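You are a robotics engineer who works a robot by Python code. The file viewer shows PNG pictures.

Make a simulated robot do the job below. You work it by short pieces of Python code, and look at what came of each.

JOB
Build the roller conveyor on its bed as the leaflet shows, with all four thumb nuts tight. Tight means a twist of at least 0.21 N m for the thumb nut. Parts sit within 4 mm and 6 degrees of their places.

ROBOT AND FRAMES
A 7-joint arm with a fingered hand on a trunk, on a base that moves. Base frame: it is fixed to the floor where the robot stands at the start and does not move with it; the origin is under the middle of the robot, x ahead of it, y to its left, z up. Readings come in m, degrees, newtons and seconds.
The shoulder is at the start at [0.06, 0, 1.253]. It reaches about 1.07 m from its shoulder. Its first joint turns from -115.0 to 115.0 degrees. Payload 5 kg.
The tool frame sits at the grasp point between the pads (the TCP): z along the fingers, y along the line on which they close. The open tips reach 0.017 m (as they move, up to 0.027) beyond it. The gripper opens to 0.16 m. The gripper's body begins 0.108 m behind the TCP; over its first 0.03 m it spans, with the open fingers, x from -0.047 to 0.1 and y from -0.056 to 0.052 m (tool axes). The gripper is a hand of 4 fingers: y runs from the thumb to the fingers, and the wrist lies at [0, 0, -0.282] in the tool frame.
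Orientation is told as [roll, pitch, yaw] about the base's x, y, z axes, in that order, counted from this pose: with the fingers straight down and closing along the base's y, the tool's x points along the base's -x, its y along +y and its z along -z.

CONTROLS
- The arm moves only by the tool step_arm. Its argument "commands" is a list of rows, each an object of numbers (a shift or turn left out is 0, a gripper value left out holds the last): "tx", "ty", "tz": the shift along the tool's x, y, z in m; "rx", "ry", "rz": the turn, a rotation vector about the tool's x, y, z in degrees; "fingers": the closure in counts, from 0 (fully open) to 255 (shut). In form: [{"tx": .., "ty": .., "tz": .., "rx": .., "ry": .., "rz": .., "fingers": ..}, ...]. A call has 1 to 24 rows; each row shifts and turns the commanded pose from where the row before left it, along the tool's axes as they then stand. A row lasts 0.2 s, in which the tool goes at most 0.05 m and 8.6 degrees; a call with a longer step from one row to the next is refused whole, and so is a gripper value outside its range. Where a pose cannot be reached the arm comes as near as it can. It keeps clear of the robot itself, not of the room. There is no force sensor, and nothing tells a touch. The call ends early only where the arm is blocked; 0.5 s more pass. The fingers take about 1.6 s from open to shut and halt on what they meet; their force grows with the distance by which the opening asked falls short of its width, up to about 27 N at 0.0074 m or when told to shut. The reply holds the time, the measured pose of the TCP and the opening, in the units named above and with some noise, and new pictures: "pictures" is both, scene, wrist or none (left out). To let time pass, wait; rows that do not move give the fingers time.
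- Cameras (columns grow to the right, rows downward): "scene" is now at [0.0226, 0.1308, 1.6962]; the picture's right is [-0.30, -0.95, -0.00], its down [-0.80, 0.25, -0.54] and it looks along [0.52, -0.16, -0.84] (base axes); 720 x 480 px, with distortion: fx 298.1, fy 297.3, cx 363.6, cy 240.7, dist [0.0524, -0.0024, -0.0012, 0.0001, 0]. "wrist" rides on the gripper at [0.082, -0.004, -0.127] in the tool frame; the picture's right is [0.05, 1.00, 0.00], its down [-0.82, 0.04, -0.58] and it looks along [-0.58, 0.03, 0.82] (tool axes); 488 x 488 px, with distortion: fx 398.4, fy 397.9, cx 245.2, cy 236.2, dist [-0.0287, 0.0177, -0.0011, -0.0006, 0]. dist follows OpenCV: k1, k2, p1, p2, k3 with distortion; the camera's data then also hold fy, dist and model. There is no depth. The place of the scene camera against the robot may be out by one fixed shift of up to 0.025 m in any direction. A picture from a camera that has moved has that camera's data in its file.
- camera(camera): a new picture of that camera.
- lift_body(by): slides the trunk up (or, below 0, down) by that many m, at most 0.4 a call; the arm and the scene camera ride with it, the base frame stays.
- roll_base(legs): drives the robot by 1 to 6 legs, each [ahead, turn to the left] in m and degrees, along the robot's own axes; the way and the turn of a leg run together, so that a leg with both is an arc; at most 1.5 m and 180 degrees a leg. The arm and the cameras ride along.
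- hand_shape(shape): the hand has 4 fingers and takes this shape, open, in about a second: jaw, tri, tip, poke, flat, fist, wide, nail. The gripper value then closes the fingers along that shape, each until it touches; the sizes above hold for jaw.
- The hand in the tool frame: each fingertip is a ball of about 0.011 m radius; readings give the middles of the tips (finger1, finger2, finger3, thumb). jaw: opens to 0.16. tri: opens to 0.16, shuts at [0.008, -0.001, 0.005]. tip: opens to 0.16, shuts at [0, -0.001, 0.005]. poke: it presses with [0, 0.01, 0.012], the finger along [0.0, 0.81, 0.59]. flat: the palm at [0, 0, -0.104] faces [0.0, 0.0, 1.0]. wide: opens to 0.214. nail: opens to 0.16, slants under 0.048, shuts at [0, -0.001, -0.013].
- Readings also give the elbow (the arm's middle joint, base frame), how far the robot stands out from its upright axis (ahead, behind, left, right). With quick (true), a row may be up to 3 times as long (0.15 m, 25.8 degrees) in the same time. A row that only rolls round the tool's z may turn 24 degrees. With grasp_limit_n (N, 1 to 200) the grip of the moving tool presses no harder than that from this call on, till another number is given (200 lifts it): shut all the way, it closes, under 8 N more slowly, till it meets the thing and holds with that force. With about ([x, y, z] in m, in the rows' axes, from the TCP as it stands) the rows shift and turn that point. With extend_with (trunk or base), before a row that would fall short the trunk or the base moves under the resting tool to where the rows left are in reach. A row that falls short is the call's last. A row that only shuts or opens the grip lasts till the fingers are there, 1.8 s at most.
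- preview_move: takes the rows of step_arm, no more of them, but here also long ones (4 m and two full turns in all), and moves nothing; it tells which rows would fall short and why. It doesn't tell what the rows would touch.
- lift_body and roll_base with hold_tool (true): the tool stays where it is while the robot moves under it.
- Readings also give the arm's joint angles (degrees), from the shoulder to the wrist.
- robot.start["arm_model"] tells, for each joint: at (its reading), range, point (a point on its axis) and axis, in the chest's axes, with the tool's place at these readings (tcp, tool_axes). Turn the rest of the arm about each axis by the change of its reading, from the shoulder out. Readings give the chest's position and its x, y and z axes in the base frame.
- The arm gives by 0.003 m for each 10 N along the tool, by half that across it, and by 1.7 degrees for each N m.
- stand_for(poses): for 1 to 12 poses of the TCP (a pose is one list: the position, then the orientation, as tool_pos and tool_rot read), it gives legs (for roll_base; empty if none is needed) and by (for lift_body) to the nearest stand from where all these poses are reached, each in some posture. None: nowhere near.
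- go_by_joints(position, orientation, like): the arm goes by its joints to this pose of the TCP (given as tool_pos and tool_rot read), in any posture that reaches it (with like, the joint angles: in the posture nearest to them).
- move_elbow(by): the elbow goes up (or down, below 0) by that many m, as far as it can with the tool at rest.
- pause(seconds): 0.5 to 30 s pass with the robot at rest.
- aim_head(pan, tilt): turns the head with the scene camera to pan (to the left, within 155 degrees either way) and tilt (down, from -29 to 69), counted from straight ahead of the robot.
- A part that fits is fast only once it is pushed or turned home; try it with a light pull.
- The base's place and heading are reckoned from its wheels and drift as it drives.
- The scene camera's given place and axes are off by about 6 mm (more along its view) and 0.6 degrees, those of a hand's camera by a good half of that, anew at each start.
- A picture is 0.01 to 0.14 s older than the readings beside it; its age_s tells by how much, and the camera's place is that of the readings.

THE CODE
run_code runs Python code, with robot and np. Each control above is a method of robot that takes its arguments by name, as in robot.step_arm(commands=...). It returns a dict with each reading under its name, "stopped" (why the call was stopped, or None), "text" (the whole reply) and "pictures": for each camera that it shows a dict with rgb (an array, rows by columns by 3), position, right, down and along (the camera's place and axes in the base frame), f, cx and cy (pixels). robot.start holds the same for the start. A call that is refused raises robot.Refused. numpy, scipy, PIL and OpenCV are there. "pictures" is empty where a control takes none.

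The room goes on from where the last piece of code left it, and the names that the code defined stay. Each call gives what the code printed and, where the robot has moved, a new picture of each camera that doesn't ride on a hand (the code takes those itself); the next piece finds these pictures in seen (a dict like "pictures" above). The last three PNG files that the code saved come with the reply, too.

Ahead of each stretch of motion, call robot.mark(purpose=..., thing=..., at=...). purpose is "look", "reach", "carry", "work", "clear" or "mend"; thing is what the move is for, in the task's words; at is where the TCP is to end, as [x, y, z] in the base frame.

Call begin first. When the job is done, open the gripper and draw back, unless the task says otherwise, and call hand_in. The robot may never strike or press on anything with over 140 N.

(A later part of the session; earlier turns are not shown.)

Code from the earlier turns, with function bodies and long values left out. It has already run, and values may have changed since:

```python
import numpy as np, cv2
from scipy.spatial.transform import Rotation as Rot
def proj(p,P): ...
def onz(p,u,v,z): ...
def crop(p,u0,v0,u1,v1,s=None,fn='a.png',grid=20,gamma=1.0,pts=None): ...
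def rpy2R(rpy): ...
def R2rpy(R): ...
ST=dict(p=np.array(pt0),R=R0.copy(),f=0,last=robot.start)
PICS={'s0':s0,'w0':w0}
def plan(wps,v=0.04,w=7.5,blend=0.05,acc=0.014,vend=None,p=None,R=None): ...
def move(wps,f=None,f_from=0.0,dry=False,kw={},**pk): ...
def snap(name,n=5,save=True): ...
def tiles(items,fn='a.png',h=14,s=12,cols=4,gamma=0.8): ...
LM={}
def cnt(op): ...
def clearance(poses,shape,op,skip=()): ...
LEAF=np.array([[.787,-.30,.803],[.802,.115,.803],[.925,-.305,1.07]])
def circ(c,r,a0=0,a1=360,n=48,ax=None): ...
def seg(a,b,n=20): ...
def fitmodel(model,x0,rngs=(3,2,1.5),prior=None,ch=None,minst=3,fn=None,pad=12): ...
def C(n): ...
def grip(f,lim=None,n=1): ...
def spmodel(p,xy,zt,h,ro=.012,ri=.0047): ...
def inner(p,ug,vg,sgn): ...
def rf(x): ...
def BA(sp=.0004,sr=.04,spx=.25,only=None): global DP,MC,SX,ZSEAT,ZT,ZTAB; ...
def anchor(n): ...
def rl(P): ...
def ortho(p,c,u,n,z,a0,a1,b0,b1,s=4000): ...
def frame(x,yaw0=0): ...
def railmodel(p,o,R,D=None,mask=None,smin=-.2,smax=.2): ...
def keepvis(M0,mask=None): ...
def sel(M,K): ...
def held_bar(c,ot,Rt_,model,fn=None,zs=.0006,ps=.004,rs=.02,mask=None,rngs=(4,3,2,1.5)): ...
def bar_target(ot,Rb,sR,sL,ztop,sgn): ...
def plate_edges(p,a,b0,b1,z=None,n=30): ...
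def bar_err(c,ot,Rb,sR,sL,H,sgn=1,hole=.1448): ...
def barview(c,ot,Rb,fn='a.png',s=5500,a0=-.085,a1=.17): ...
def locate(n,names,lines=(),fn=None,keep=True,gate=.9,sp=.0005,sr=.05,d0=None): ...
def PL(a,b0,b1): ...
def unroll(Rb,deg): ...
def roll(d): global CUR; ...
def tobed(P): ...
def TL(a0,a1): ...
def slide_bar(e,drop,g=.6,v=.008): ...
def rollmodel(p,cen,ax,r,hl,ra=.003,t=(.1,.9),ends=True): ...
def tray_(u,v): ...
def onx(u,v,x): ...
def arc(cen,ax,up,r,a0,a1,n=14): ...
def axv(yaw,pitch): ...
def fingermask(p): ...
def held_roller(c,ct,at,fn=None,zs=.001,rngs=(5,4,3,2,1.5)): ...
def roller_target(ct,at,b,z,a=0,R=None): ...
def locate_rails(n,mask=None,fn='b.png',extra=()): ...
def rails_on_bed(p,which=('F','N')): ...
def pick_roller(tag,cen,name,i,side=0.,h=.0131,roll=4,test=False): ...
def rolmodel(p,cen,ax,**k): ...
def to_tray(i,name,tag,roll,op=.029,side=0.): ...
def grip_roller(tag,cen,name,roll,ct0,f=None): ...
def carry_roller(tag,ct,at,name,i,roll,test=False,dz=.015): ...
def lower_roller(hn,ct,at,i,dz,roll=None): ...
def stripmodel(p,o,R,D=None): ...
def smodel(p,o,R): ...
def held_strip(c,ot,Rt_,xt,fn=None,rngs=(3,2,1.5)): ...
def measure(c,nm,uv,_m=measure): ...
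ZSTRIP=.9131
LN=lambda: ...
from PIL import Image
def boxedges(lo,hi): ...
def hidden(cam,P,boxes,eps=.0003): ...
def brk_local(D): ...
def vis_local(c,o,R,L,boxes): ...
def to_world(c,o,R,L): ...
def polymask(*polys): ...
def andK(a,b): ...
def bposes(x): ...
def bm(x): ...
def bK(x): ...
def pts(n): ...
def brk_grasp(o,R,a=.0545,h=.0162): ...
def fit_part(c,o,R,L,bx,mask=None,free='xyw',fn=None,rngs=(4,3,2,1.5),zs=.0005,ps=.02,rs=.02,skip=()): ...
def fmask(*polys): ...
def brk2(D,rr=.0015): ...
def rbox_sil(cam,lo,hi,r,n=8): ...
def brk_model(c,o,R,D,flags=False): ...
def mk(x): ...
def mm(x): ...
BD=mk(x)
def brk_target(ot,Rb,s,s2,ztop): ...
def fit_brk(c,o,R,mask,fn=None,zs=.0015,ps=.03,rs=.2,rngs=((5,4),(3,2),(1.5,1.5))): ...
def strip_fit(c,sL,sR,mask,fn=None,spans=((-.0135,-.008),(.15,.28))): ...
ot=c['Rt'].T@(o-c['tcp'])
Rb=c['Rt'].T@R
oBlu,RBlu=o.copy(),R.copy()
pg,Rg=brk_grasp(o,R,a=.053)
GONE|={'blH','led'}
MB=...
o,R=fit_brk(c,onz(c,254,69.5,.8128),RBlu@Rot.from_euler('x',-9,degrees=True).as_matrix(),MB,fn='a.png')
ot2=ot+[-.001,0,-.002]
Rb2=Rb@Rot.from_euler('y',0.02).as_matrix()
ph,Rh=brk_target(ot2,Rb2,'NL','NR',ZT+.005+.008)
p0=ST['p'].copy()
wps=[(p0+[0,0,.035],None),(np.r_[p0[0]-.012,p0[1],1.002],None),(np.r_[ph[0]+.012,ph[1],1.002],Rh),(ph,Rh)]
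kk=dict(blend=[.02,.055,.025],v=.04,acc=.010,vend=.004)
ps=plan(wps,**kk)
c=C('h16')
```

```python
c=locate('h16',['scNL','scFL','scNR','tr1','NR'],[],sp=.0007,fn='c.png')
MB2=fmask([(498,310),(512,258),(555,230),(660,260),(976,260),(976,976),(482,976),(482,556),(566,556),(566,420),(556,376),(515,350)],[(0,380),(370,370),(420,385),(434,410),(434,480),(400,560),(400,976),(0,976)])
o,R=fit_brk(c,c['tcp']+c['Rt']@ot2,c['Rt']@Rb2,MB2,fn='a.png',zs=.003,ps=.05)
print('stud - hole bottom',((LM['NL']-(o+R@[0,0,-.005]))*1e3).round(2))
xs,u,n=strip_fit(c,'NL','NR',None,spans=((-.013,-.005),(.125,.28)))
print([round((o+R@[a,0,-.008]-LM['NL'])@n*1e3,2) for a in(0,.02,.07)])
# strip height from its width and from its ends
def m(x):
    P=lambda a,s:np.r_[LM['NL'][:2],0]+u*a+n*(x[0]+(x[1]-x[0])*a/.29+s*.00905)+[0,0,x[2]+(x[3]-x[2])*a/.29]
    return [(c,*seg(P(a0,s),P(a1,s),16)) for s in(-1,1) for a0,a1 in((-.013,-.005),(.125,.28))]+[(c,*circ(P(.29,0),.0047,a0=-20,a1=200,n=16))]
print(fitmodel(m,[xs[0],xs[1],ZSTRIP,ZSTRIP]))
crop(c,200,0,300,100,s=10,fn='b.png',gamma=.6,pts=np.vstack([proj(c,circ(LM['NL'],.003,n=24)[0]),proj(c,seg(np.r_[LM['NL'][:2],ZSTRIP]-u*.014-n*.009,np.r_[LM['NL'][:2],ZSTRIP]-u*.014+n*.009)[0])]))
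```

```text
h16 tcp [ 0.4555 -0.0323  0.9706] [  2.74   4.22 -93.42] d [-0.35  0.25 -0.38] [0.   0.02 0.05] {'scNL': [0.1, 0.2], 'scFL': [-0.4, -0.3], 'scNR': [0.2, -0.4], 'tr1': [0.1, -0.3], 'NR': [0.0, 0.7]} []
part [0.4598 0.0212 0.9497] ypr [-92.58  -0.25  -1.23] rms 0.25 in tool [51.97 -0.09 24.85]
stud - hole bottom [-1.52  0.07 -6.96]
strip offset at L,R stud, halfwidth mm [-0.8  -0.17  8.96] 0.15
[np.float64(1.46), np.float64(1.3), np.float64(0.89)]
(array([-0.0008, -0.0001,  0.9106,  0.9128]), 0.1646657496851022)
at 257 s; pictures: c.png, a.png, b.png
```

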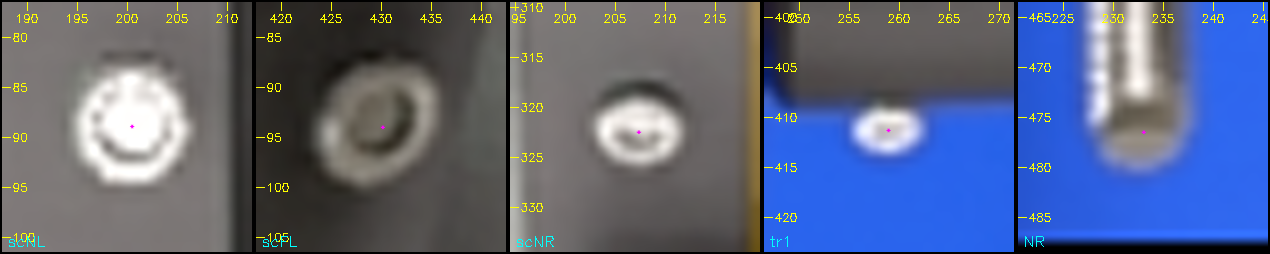

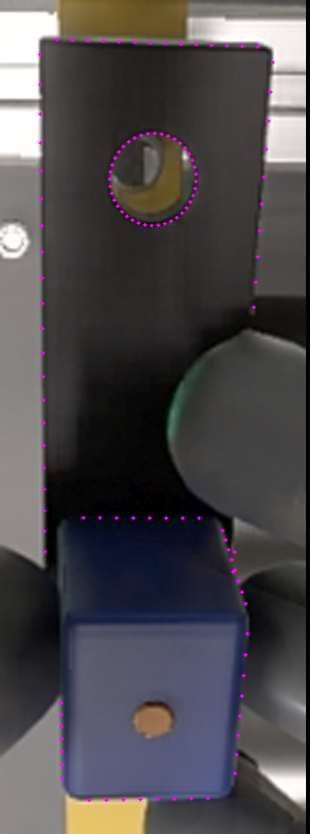

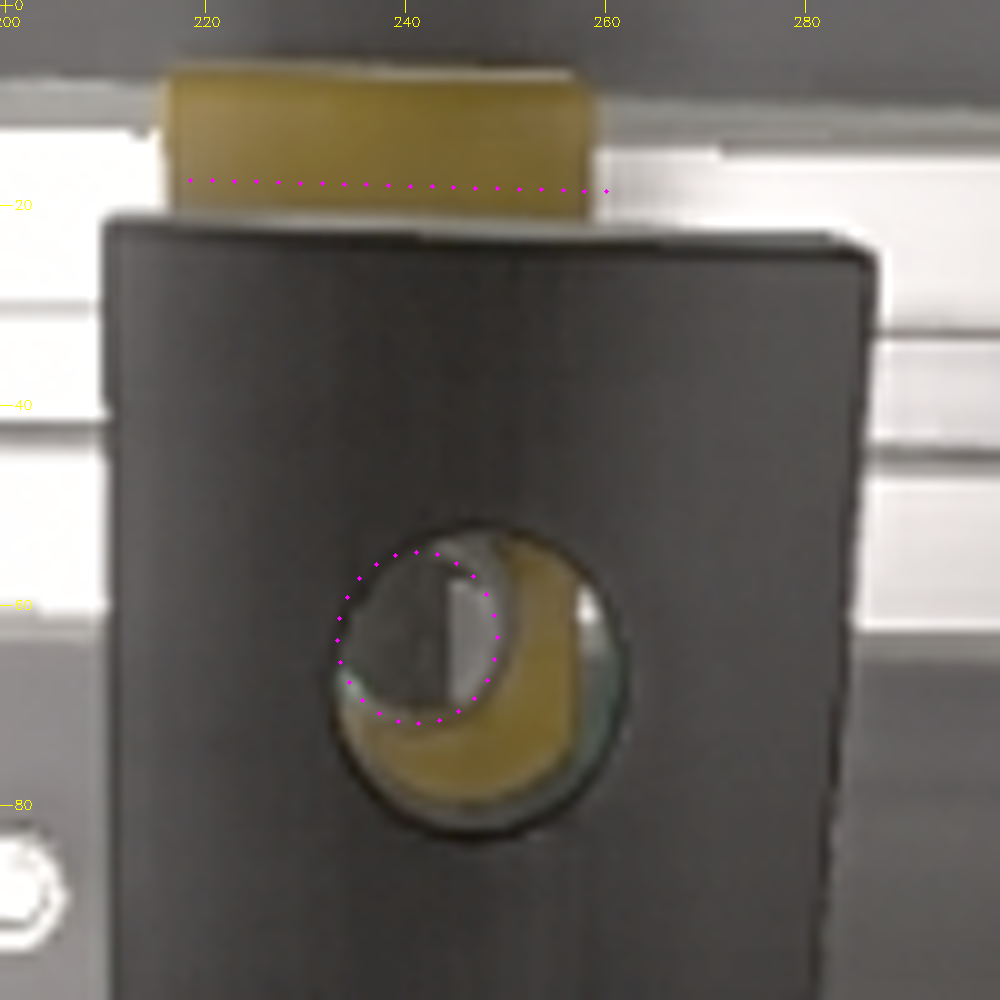

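```python
ot=c['Rt'].T@(o-c['tcp']);Rb=c['Rt'].T@R
anchor('h16')
ph,Rh=brk_target(ot,Rb,'NL','NR',ZT+.005+.0025);ph=ph+n*(-.0005)+[0,.0003,0];print(ph,R2rpy(Rh),ST['p'])
move([(ph,Rh)],v=.02,w=4,acc=.006,vend=.002)
snap('i16');c=locate('i16',['scNL','scFL','scNR','tr1'],[],sp=.0007)
o,R=fit_brk(c,c['tcp']+c['Rt']@ot,c['Rt']@Rb,MB2,fn='a.png',zs=.002)
print('stud - hole bottom',((LM['NL']-(o+R@[0,0,-.005]))*1e3).round(2))
xs,u,n=strip_fit(c,'NL','NR',None,spans=((-.016,-.009),(.125,.28)))
print([round((o+R@[a,0,-.008]-LM['NL'])@n*1e3,2) for a in(0,.02,.07)])
crop(c,200,0,300,100,s=10,fn='b.png',gamma=.6,pts=np.vstack([proj(c,circ(LM['NL'],.003,n=24)[0])]))
```

```text
[ 0.4533 -0.032   0.9658] [  3.9739   4.4792 -92.8596] [ 0.4555 -0.0323  0.9706]
t 257.8 pos [0.4538, -0.0307, 0.967] rot [4.1, 4.6, -92.8] open 0.0128 q [0.9, 21.2, -8.2, 138.1, 19.8, 22.0, -35.2] chest z 1.2531 stopped None
i16 tcp [ 0.4534 -0.032   0.9659] [  4.09   4.65 -92.76] d [ 0.32 -0.3  -0.98] [-0.    0.01  0.05] {'scNL': [0.1, 0.0], 'scFL': [-0.3, -0.1], 'scNR': [0.2, 0.2], 'tr1': [0.2, -0.2]} []
part [0.4578 0.0215 0.9456] ypr [-92.17   0.33   0.41] rms 0.31 in tool [51.83 -0.   24.62]
stud - hole bottom [ 0.35 -0.32 -2.84]
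strip offset at L,R stud, halfwidth mm [-0.83 -0.24  9.  ] 0.12
[np.float64(-0.34), np.float64(-0.36), np.float64(-0.4)]
at 258 s; pictures: scene, i16.png, a.png, b.png
```

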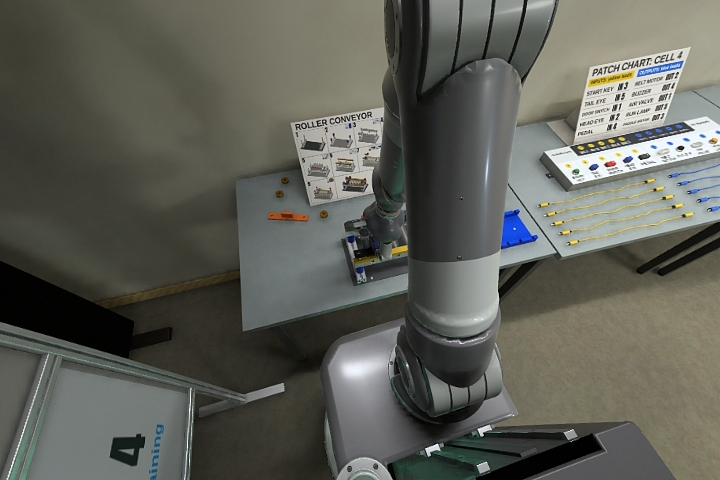

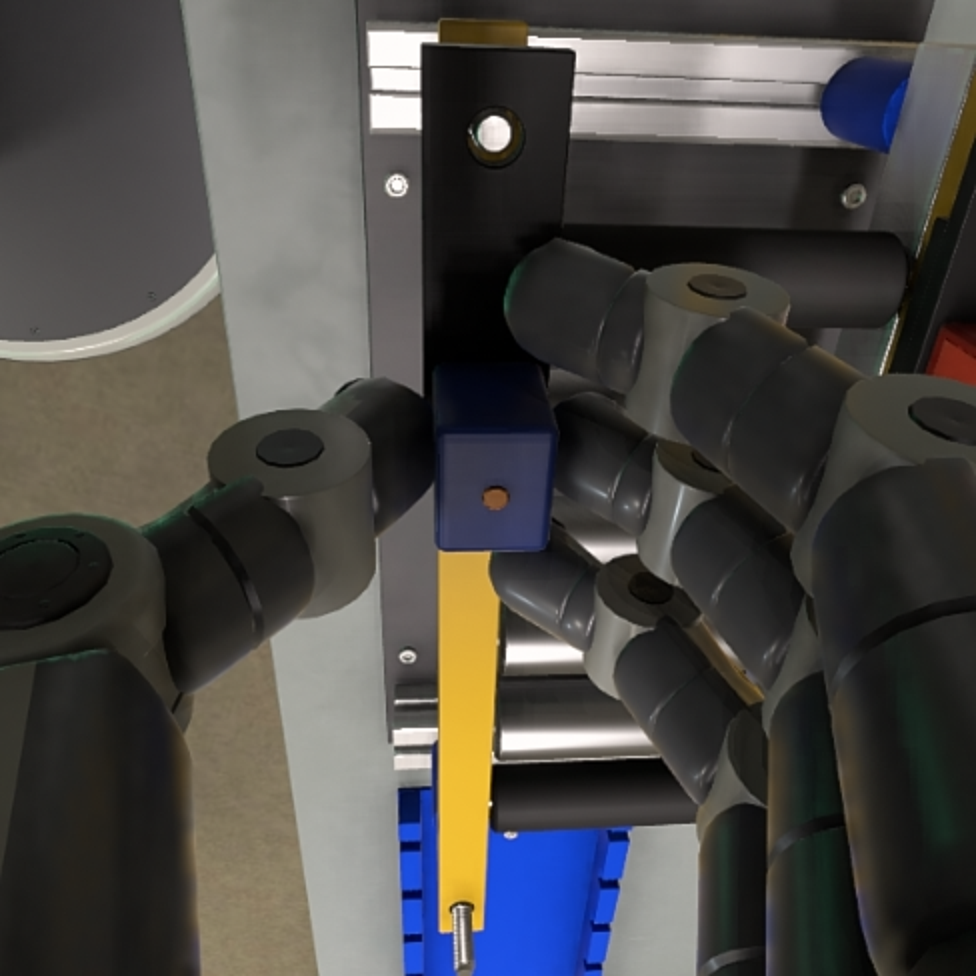

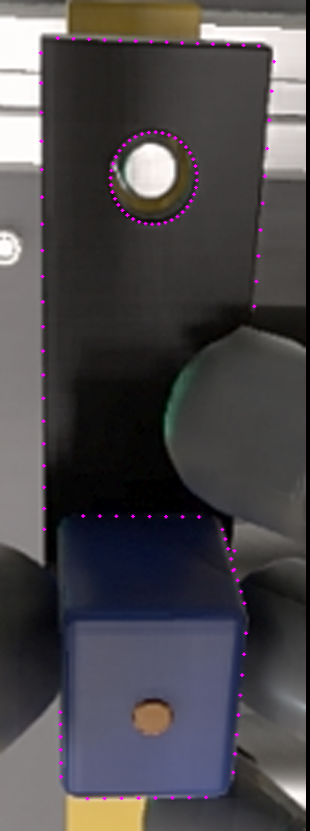

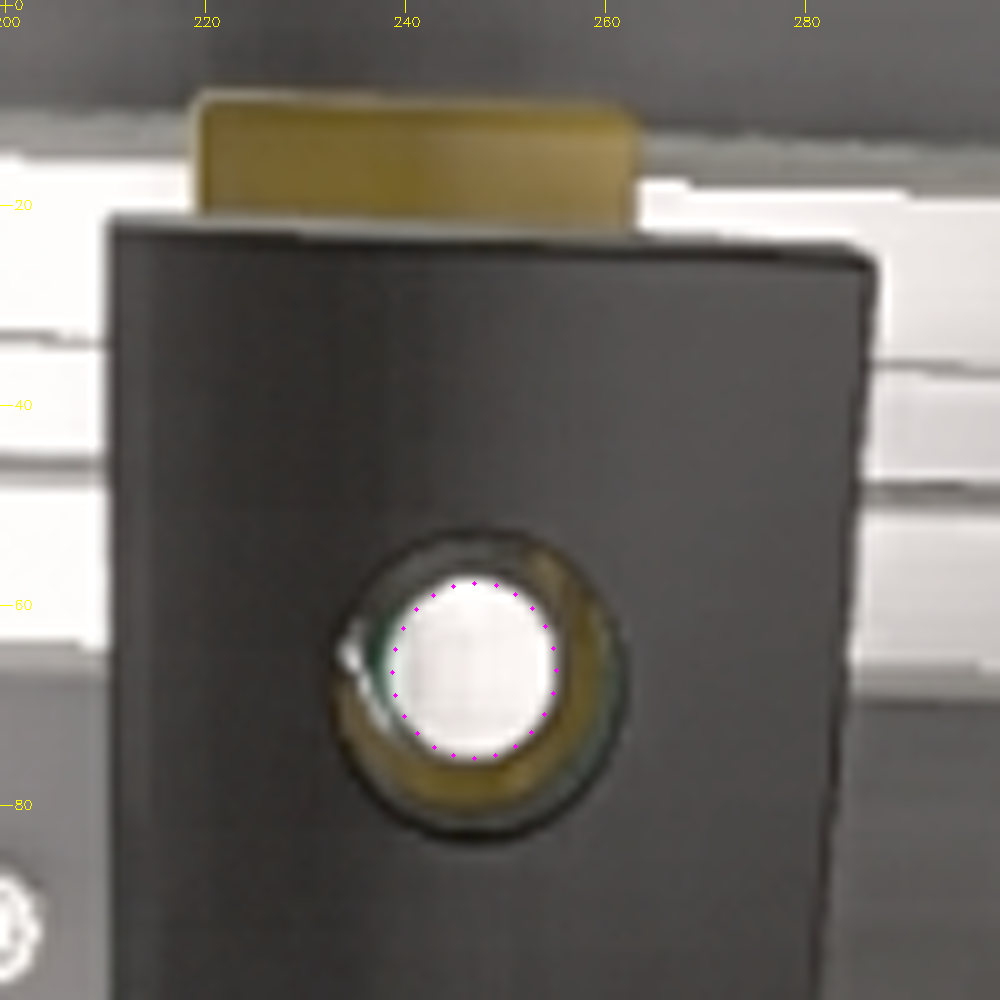

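```python
ot=c['Rt'].T@(o-c['tcp']);Rb=c['Rt'].T@R
move([(ST['p']+n*(-.0003)+[0,0,-.0275],None)],v=.007,acc=.003,vend=.002)
snap('j16');c=locate('j16',['scNL','scFL','scNR','tr1','NL'],[],sp=.0007)
o,R=fit_brk(c,c['tcp']+c['Rt']@ot,c['Rt']@Rb,MB2,fn='a.png',zs=.002)
print([round((o+R@[a,0,-.008]-LM['NL'])@n*1e3,2) for a in(0,.02,.07)],[round((o+R@[a,0,0])[2],4) for a in(0,.07)])
```

```text
t 259.7 pos [0.4527, -0.0326, 0.9398] rot [4.1, 4.6, -92.8] open 0.0133 q [4.5, 25.4, -4.5, 137.9, 24.1, 17.1, -37.3] chest z 1.2531 stopped None
j16 tcp [ 0.4528 -0.0324  0.94  ] [  4.14   4.7  -92.84] d [-0.21  0.05 -0.75] [0.05 0.   0.02] {'scNL': [-0.1, 0.1], 'scFL': [0.1, -0.2], 'scNR': [0.1, -0.0], 'tr1': [-0.2, -1.8], 'NL': [-0.0, 0.1]} []
part [0.4574 0.0206 0.9184] ypr [-92.41  -1.65   0.36] rms 0.17 in tool [51.17  0.15 25.99]
[np.float64(-0.63), np.float64(-0.74), np.float64(-0.99)] [np.float64(0.9184), np.float64(0.9204)]
at 260 s; pictures: scene, j16.png, a.png
```

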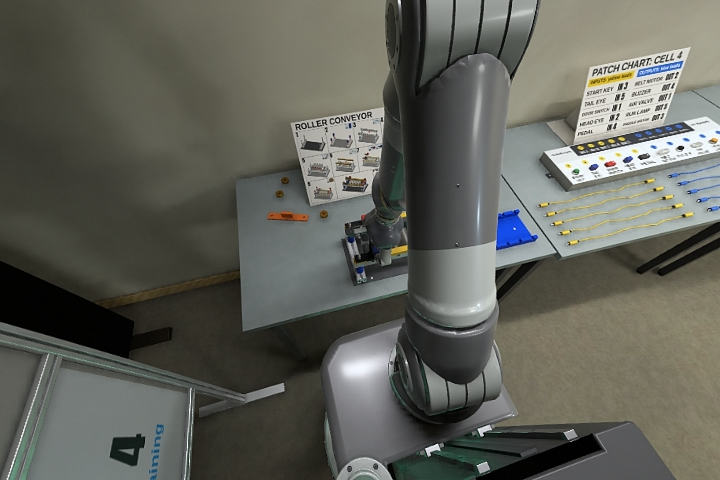

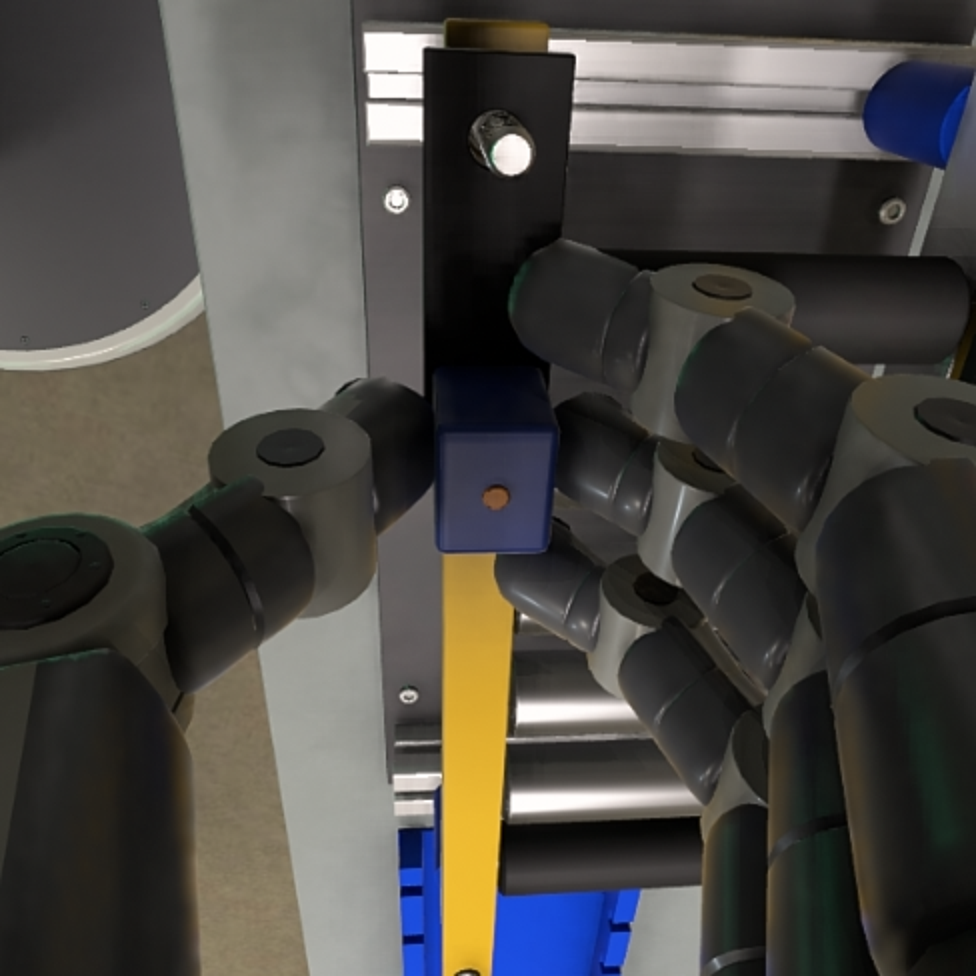

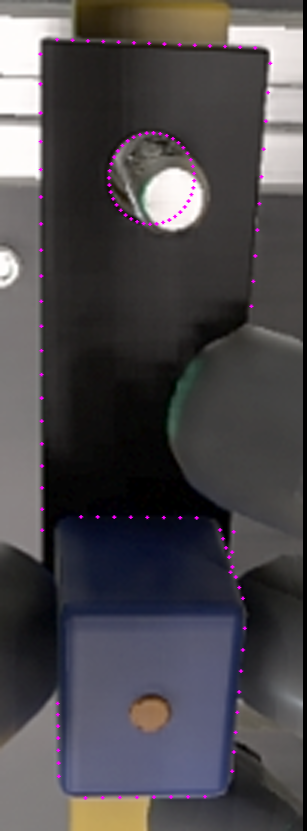

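```python
c_=C('h16');oR=np.array([.5806,.0171,.9181]);RR=Rot.from_euler('z',-92.3,degrees=True).as_matrix()
BL,BX=brk_local(BD)
M=to_world(c_,oR,RR,BL);K=andK(vis_local(c_,oR,RR,BL,BX),keepvis(M))
P=np.vstack([np.atleast_2d(proj(c_,m[1])) for m in sel(M,K)])
crop(c_,420,10,488,200,s=8,fn='a.png',gamma=.5,pts=P);crop(c_,420,10,488,200,s=8,fn='b.png',gamma=.5)
Image.fromarray(np.hstack([np.array(Image.open('a.png')),np.array(Image.open('b.png'))])).save('a.png')
```

```text
at 260 s; pictures: b.png, a.png
```

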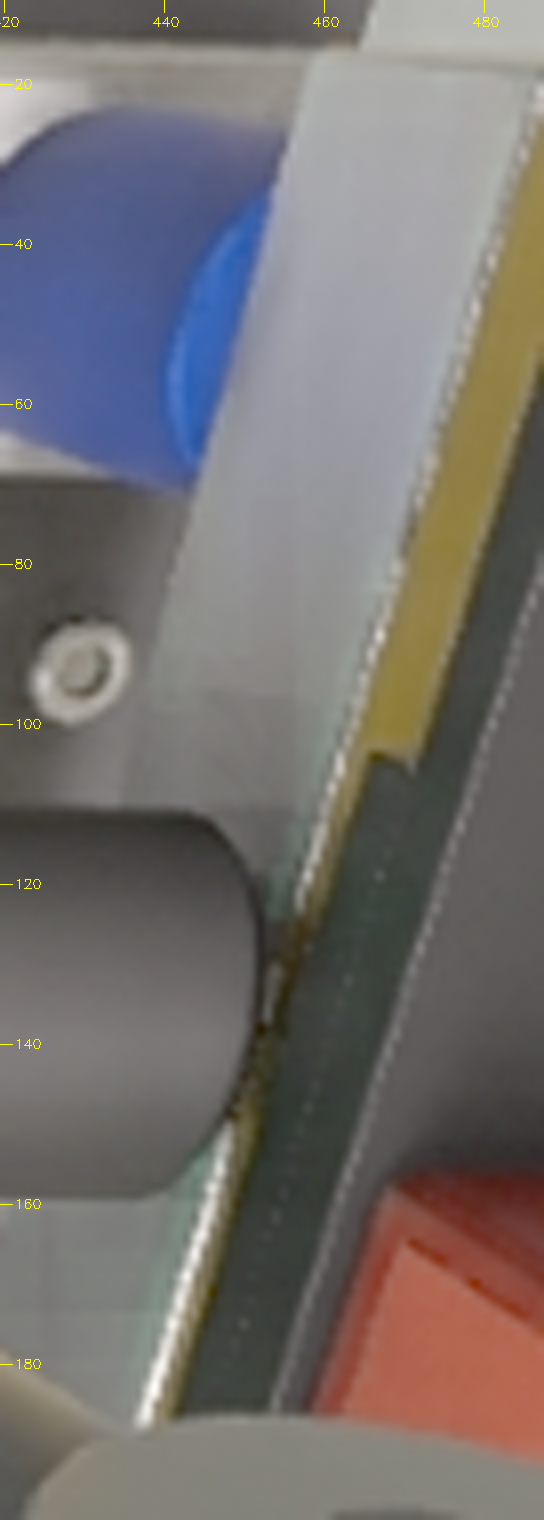

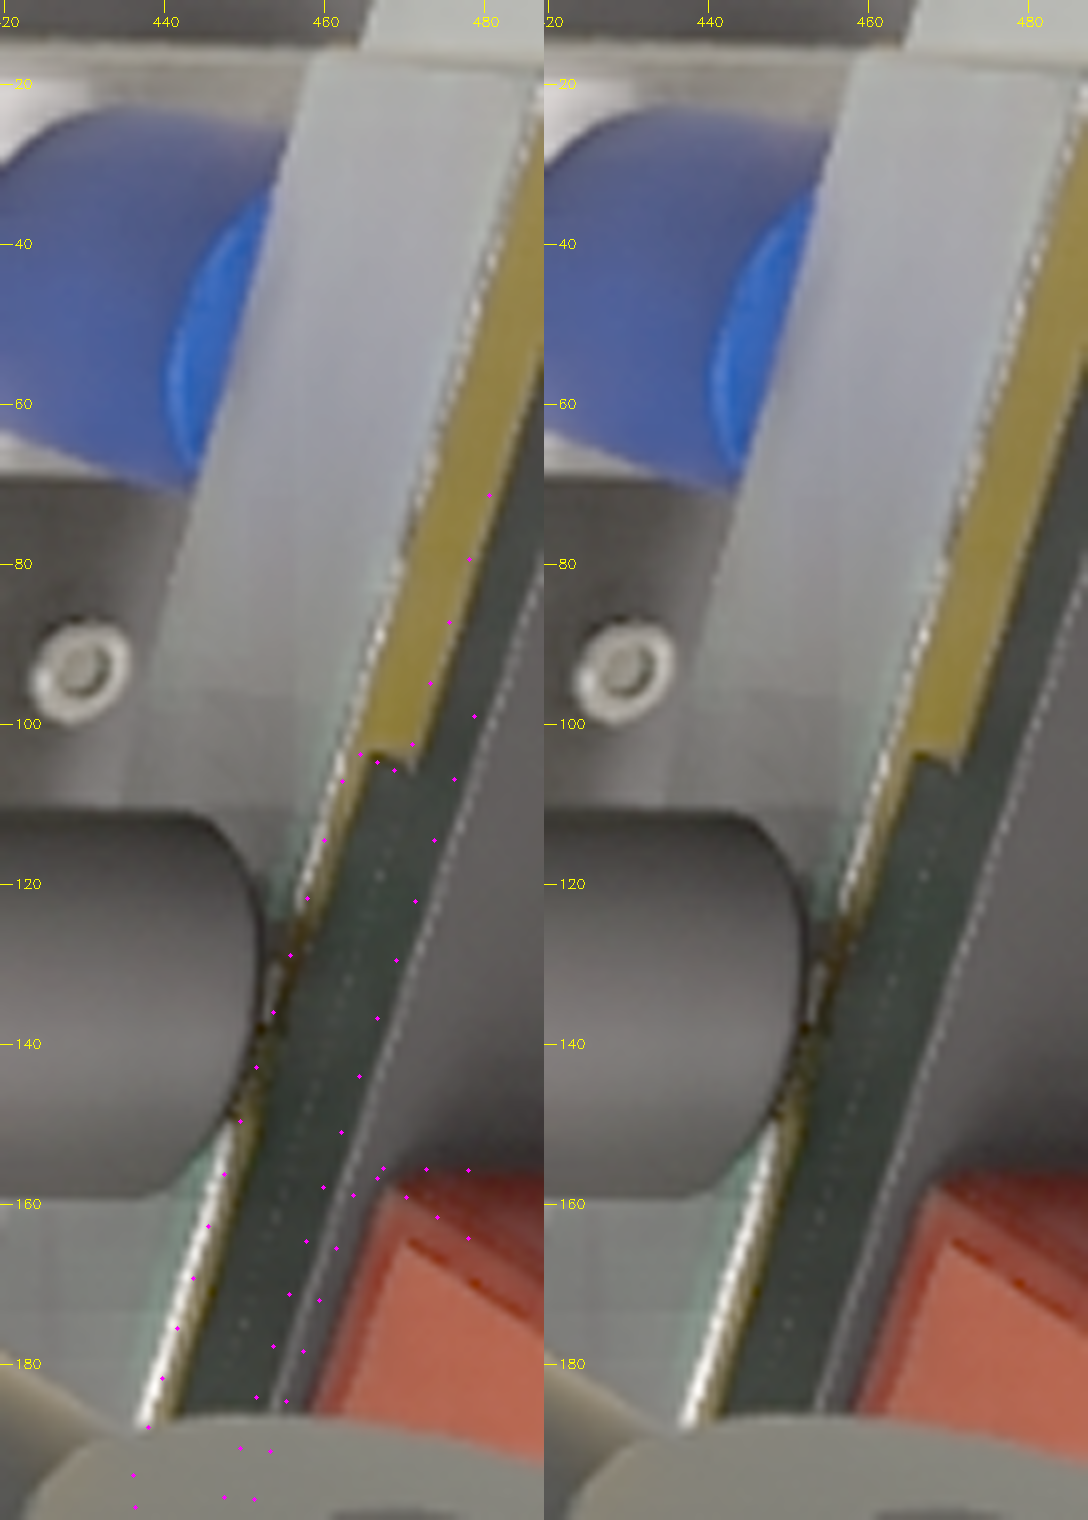

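```python
robot.mark(purpose='clear',thing='blue sensor bracket',at=[.453,-.032,.985])
grip(cnt(.042))
snap('r16');c=locate('r16',['scNL','scFL','scNR','NL'],[],sp=.0007)
MB3=fmask([(590,310),(610,240),(976,240),(976,976),(560,976),(560,556),(590,500)],[(0,370),(370,370),(380,480),(400,976),(0,976)])
o,R=fit_brk(c,np.r_[o[:2],.9181],Rot.from_euler('z',-92.1,degrees=True).as_matrix(),MB3,zs=.002,ps=.05)
print([round((o+R@[a,0,-.008]-LM['NL'])@n*1e3,2) for a in(0,.02,.07)],[round((o+R@[a,0,0])[2],4) for a in(0,.07)])
cen=(LM['stR']+LM['stL'])/2+[0,0,.01]
its=[]
for nme in('m0','j2','i2','w13','w3','h2'):
    uv=proj(C(nme),cen);print(nme,uv);its.append((PICS[nme],np.clip(uv[0],60,430),np.clip(uv[1],60,430),nme,[(0,0)]))
tiles(its,fn='a.png',h=95,s=3,cols=3,gamma=.7)
```

```text
t 261.1 pos [0.4532, -0.0323, 0.939] rot [4.1, 4.6, -92.8] open 0.0412 q [4.7, 25.6, -4.2, 137.9, 24.3, 16.9, -37.4] chest z 1.2531 stopped None
[[0.0301, 0.0306, 0.0065], [-0.0001, 0.0311, 0.007], [-0.0303, 0.0316, 0.0055], [-0.0003, -0.0342, 0.0033]]
r16 tcp [ 0.4527 -0.0322  0.9388] [  4.12   4.69 -92.84] d [-0.47 -0.47 -0.77] [ 0.01 -0.02  0.03] {'scNL': [-0.1, 0.1], 'scFL': [0.0, 0.1], 'scNR': [0.4, -0.2], 'NL': [-0.1, 0.0]} []
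part [0.4576 0.0206 0.919 ] ypr [-92.49  -0.68  -0.02] rms 0.23 in tool [51.15  0.63 24.17]
[np.float64(-0.49), np.float64(-0.62), np.float64(-0.94)] [np.float64(0.919), np.float64(0.9198)]
m0 [107.1613 346.4649]
j2 [425.1177 471.799 ]
i2 [392.2399 387.8832]
w13 [517.0951 184.0819]
w3 [ 68.0478 157.572 ]
h2 [385.1176 358.2634]
at 261 s; pictures: scene, r16.png, a.png
```

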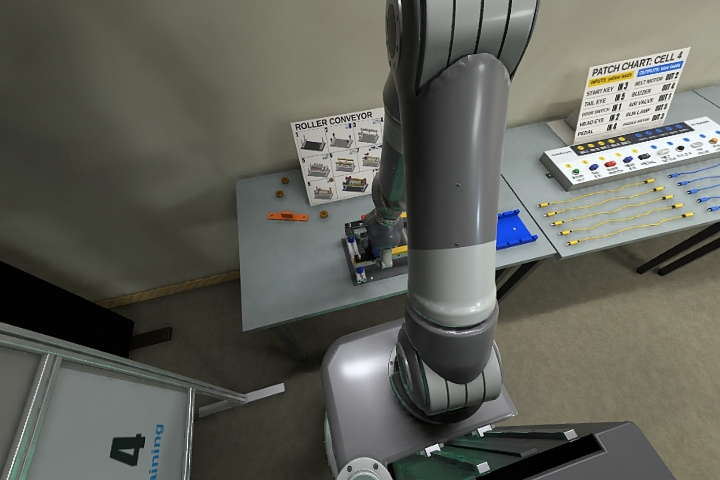

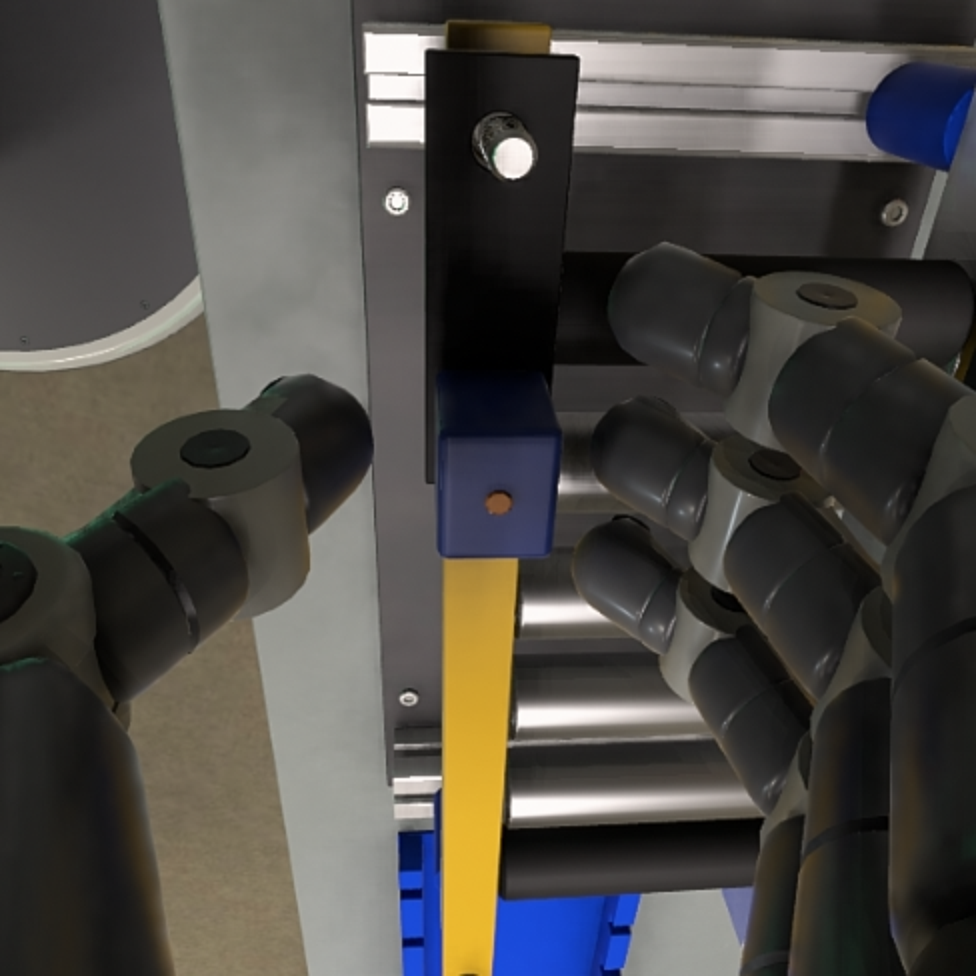

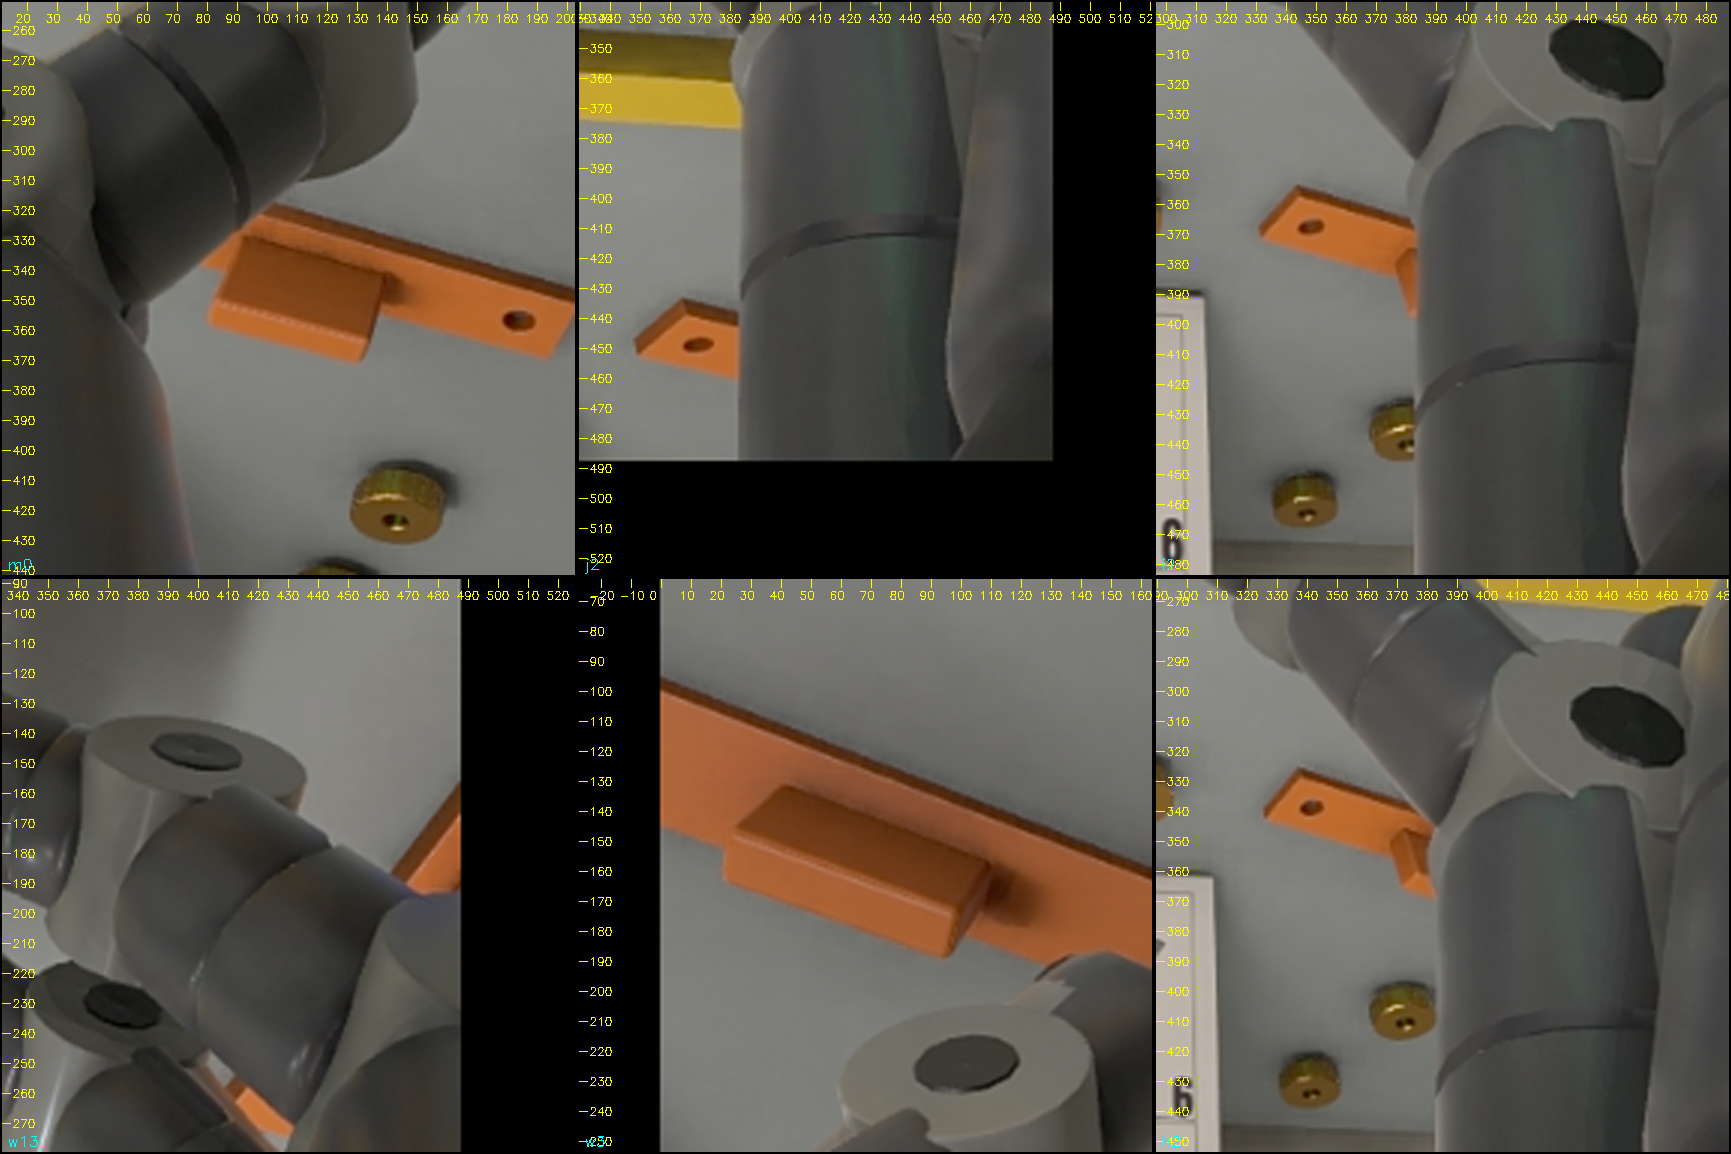

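```python
SD=dict(hl=.075,w=.015,t=.005,fl=.025,ft=.005,fh=.02,fo=0.,hs=.061,hr=.005)
def stop_model(c,o,R,D,flags=False):
    hl,w,t,fl,ft,fh,fo,hs,hr=[D[k] for k in SD];cam=R.T@(c['position']-o)
    L=[];F=[]
    for s in(-1,1):
        # outer silhouette of the plate: top edge, or bottom edge on the side that faces the camera
        L+=[seg((-hl,s*w,0),(hl,s*w,0),50),seg((s*hl,-w,0),(s*hl,w,0),12),circ([s*hs,0,0],hr,n=36),seg((-hl,s*w,-t),(hl,s*w,-t),30),seg((s*hl,-w,-t),(s*hl,w,-t),10)]
        F+=[not(0<s*cam[1]-w<.012),True,True,s*cam[1]>w+.012,s*cam[0]>hl+.02]
    for sg,issil,ax,si,sj in rbox_sil(cam,(-fl,fo-ft,-.002),(fl,fo+ft,fh),.0015,n=10):
        L.append(sg);F.append(issil and not(ax!=2 and sj<0))
    for s in(-1,1):
        L+=[seg((-fl+.002,fo+s*ft,0),(fl-.002,fo+s*ft,0),10),seg((s*fl,fo-ft+.001,0),(s*fl,fo+ft-.001,0),5)];F+=[s*(cam[1]-fo)>ft+.01,s*cam[0]>fl+.01]
    if flags:
        bx=[((-fl+.0007,fo-ft+.0007,-.001),(fl-.0007,fo+ft-.0007,fh-.0007))];return [(~hidden(cam,P,bx,eps=.0004))&f for (P,T),f in zip(L,F)]
    return to_world(c,o,R,L)
def orange_mask(p):
    im=p['rgb'].astype(float);m=((im[...,0]>1.45*im[...,1])&(im[...,0]>2*im[...,2])).astype(np.uint8)
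    m=cv2.morphologyEx(m,cv2.MORPH_CLOSE,np.ones((15,15),np.uint8));return 1-cv2.dilate(m,np.ones((5,5),np.uint8))
sv={'m0':polymask([(0,250),(125,300),(100,321),(78,341),(60,360),(0,400)]),'w3':polymask([(120,190),(140,183),(170,185),(190,230),(100,260)]),'j2':polymask([(379,400),(488,400),(488,488),(379,488)]),'i2':polymask([(379,300),(488,300),(488,488),(379,488)]),'h2':polymask([(378,300),(488,300),(488,488),(383,488),(386,345)])}
CC={k:C(k) for k in sv};sk=list(SD)
d=LM['stL']-LM['stR'];x=x0=np.r_[(LM['stL']+LM['stR'])/2,np.arctan2(d[1],d[0]),[SD[k] for k in sk]]
def sm(x,fl=False):return sum([stop_model(CC[k],x[:3],Rot.from_euler('z',x[3]).as_matrix(),dict(zip(sk,x[4:])),fl) for k in sv],[])
for rg in((6,5),(4,3),(2,1.5,1.5)):
    K=sum([andK(stop_model(CC[k],x[:3],Rot.from_euler('z',x[3]).as_matrix(),dict(zip(sk,x[4:])),True),keepvis(stop_model(CC[k],x[:3],Rot.from_euler('z',x[3]).as_matrix(),dict(zip(sk,x[4:]))),sv[k]|orange_mask(CC[k]))) for k in sv],[])
    x,rms=fitmodel(lambda x:sel(sm(x),K),x,rngs=rg,prior=lambda x:(x[4:]-x0[4:])/.004)
    print(rms,x[:3].round(4),np.degrees(x[3]).round(2),{k:round(v*1e3,1) for k,v in zip(sk,x[4:].tolist())})
M=sel(sm(x),K)
tiles([(PICS['m0'],130,340,'m0',pts('m0')),(PICS['w3'],80,150,'w3',pts('w3'))],fn='a.png',h=90,s=5,cols=2,gamma=.7)
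XS=x.copy()
```

```text
0.35760831225987055 [0.7712 0.212  0.8046] 68.87 {'hl': 75.4, 'w': 13.9, 't': 0.2, 'fl': 22.1, 'ft': 5.1, 'fh': 24.9, 'fo': -0.1, 'hs': 61.1, 'hr': 4.1}
0.27472158620594345 [0.7714 0.2123 0.8046] 68.85 {'hl': 75.7, 'w': 14.0, 't': 0.2, 'fl': 22.6, 'ft': 5.2, 'fh': 24.6, 'fo': -0.2, 'hs': 61.5, 'hr': 4.3}
0.1623472258600145 [0.7713 0.2125 0.8048] 68.86 {'hl': 76.6, 'w': 13.9, 't': 0.2, 'fl': 22.7, 'ft': 5.3, 'fh': 24.3, 'fo': -0.4, 'hs': 62.6, 'hr': 4.7}
at 261 s; pictures: a.png
```

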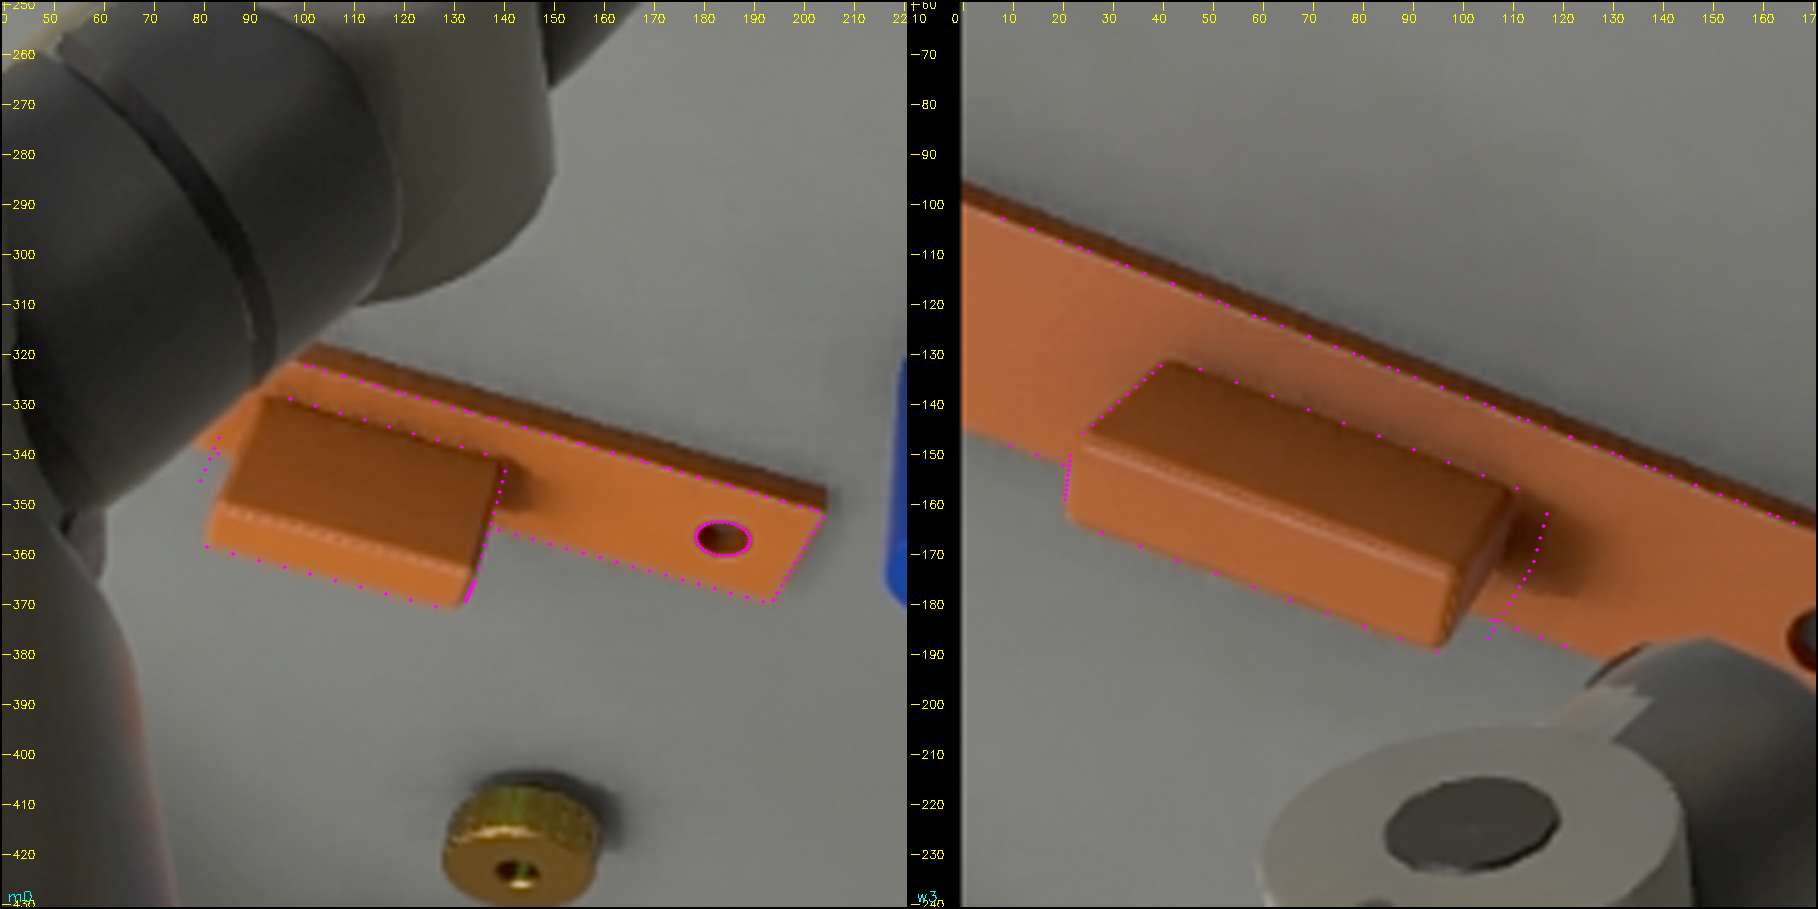

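```python
SD=dict(hl=.075,w=.014,t=.005,fl=.022,ft=.005,fh=.024,fo=0.,hs=.061,hr=.0048)
oS=np.array([.7705,.2113,.8047]);RS=Rot.from_euler('z',68.8,degrees=True).as_matrix()
def stop_grasp(o,R,h=.0165,roll=3.0):
    az=np.degrees(np.arctan2(R[1,0],R[0,0]))-180;Rt=rpy2R([roll,0,az]);return o+[0,0,h]-Rt@[0,-.0006,.005],Rt
pg,Rg=stop_grasp(oS,RS);print(pg,R2rpy(Rg))
anchor('r16')
wps=[(ST['p']+[0.0,0,.047],None),(np.r_[pg[0]-.035,pg[1]-.027,.98],Rg),(np.r_[pg[:2],.878],Rg)]
kk=dict(blend=[.014,.08],v=.046)
ps=plan(wps,**kk);print(len(ps),[np.round(p,3).tolist() for p,R_ in ps]);print(clearance(ps,'jaw',.046),clearance(ps[-1:]+[(pg,Rg)],'tip',.16),LEAF)
robot.mark(purpose='reach',thing='orange stop',at=[float(a) for a in pg])
move(wps,**kk)
snap('w17');c=C('w17');print(c['tcp'],R2rpy(c['Rt']))
```

```text
[0.7708 0.2112 0.8262] [   3.     0.  -111.2]
15 [[0.453, -0.032, 0.946], [0.453, -0.032, 0.966], [0.463, -0.025, 0.986], [0.497, 0.002, 0.985], [0.532, 0.028, 0.984], [0.567, 0.055, 0.983], [0.602, 0.082, 0.983], [0.637, 0.109, 0.982], [0.672, 0.136, 0.981], [0.707, 0.162, 0.979], [0.734, 0.183, 0.963], [0.752, 0.197, 0.933], [0.762, 0.205, 0.903], [0.769, 0.209, 0.884], [0.771, 0.211, 0.878]]
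{'NR': 0.192, 'NL': 0.024, 'FR': 0.207, 'FL': 0.027, 'leaf': 0.058, 'minz': 0.858} {'NR': 0.517, 'NL': 0.293, 'FR': 0.471, 'FL': 0.206, 'leaf': 0.017, 'minz': 0.803} [[ 0.787 -0.3    0.803]
 [ 0.802  0.115  0.803]
 [ 0.925 -0.305  1.07 ]]
t 264.6 pos [0.7694, 0.2119, 0.8785] rot [3.0, 0.0, -111.0] open 0.0415 q [-28.8, 68.4, -20.8, 61.2, 6.1, 60.2, 11.8] chest z 1.253 stopped None
[0.7689 0.2124 0.8786] [   3.0638   -0.0041 -110.9421]
at 265 s; pictures: scene, w17.png
```

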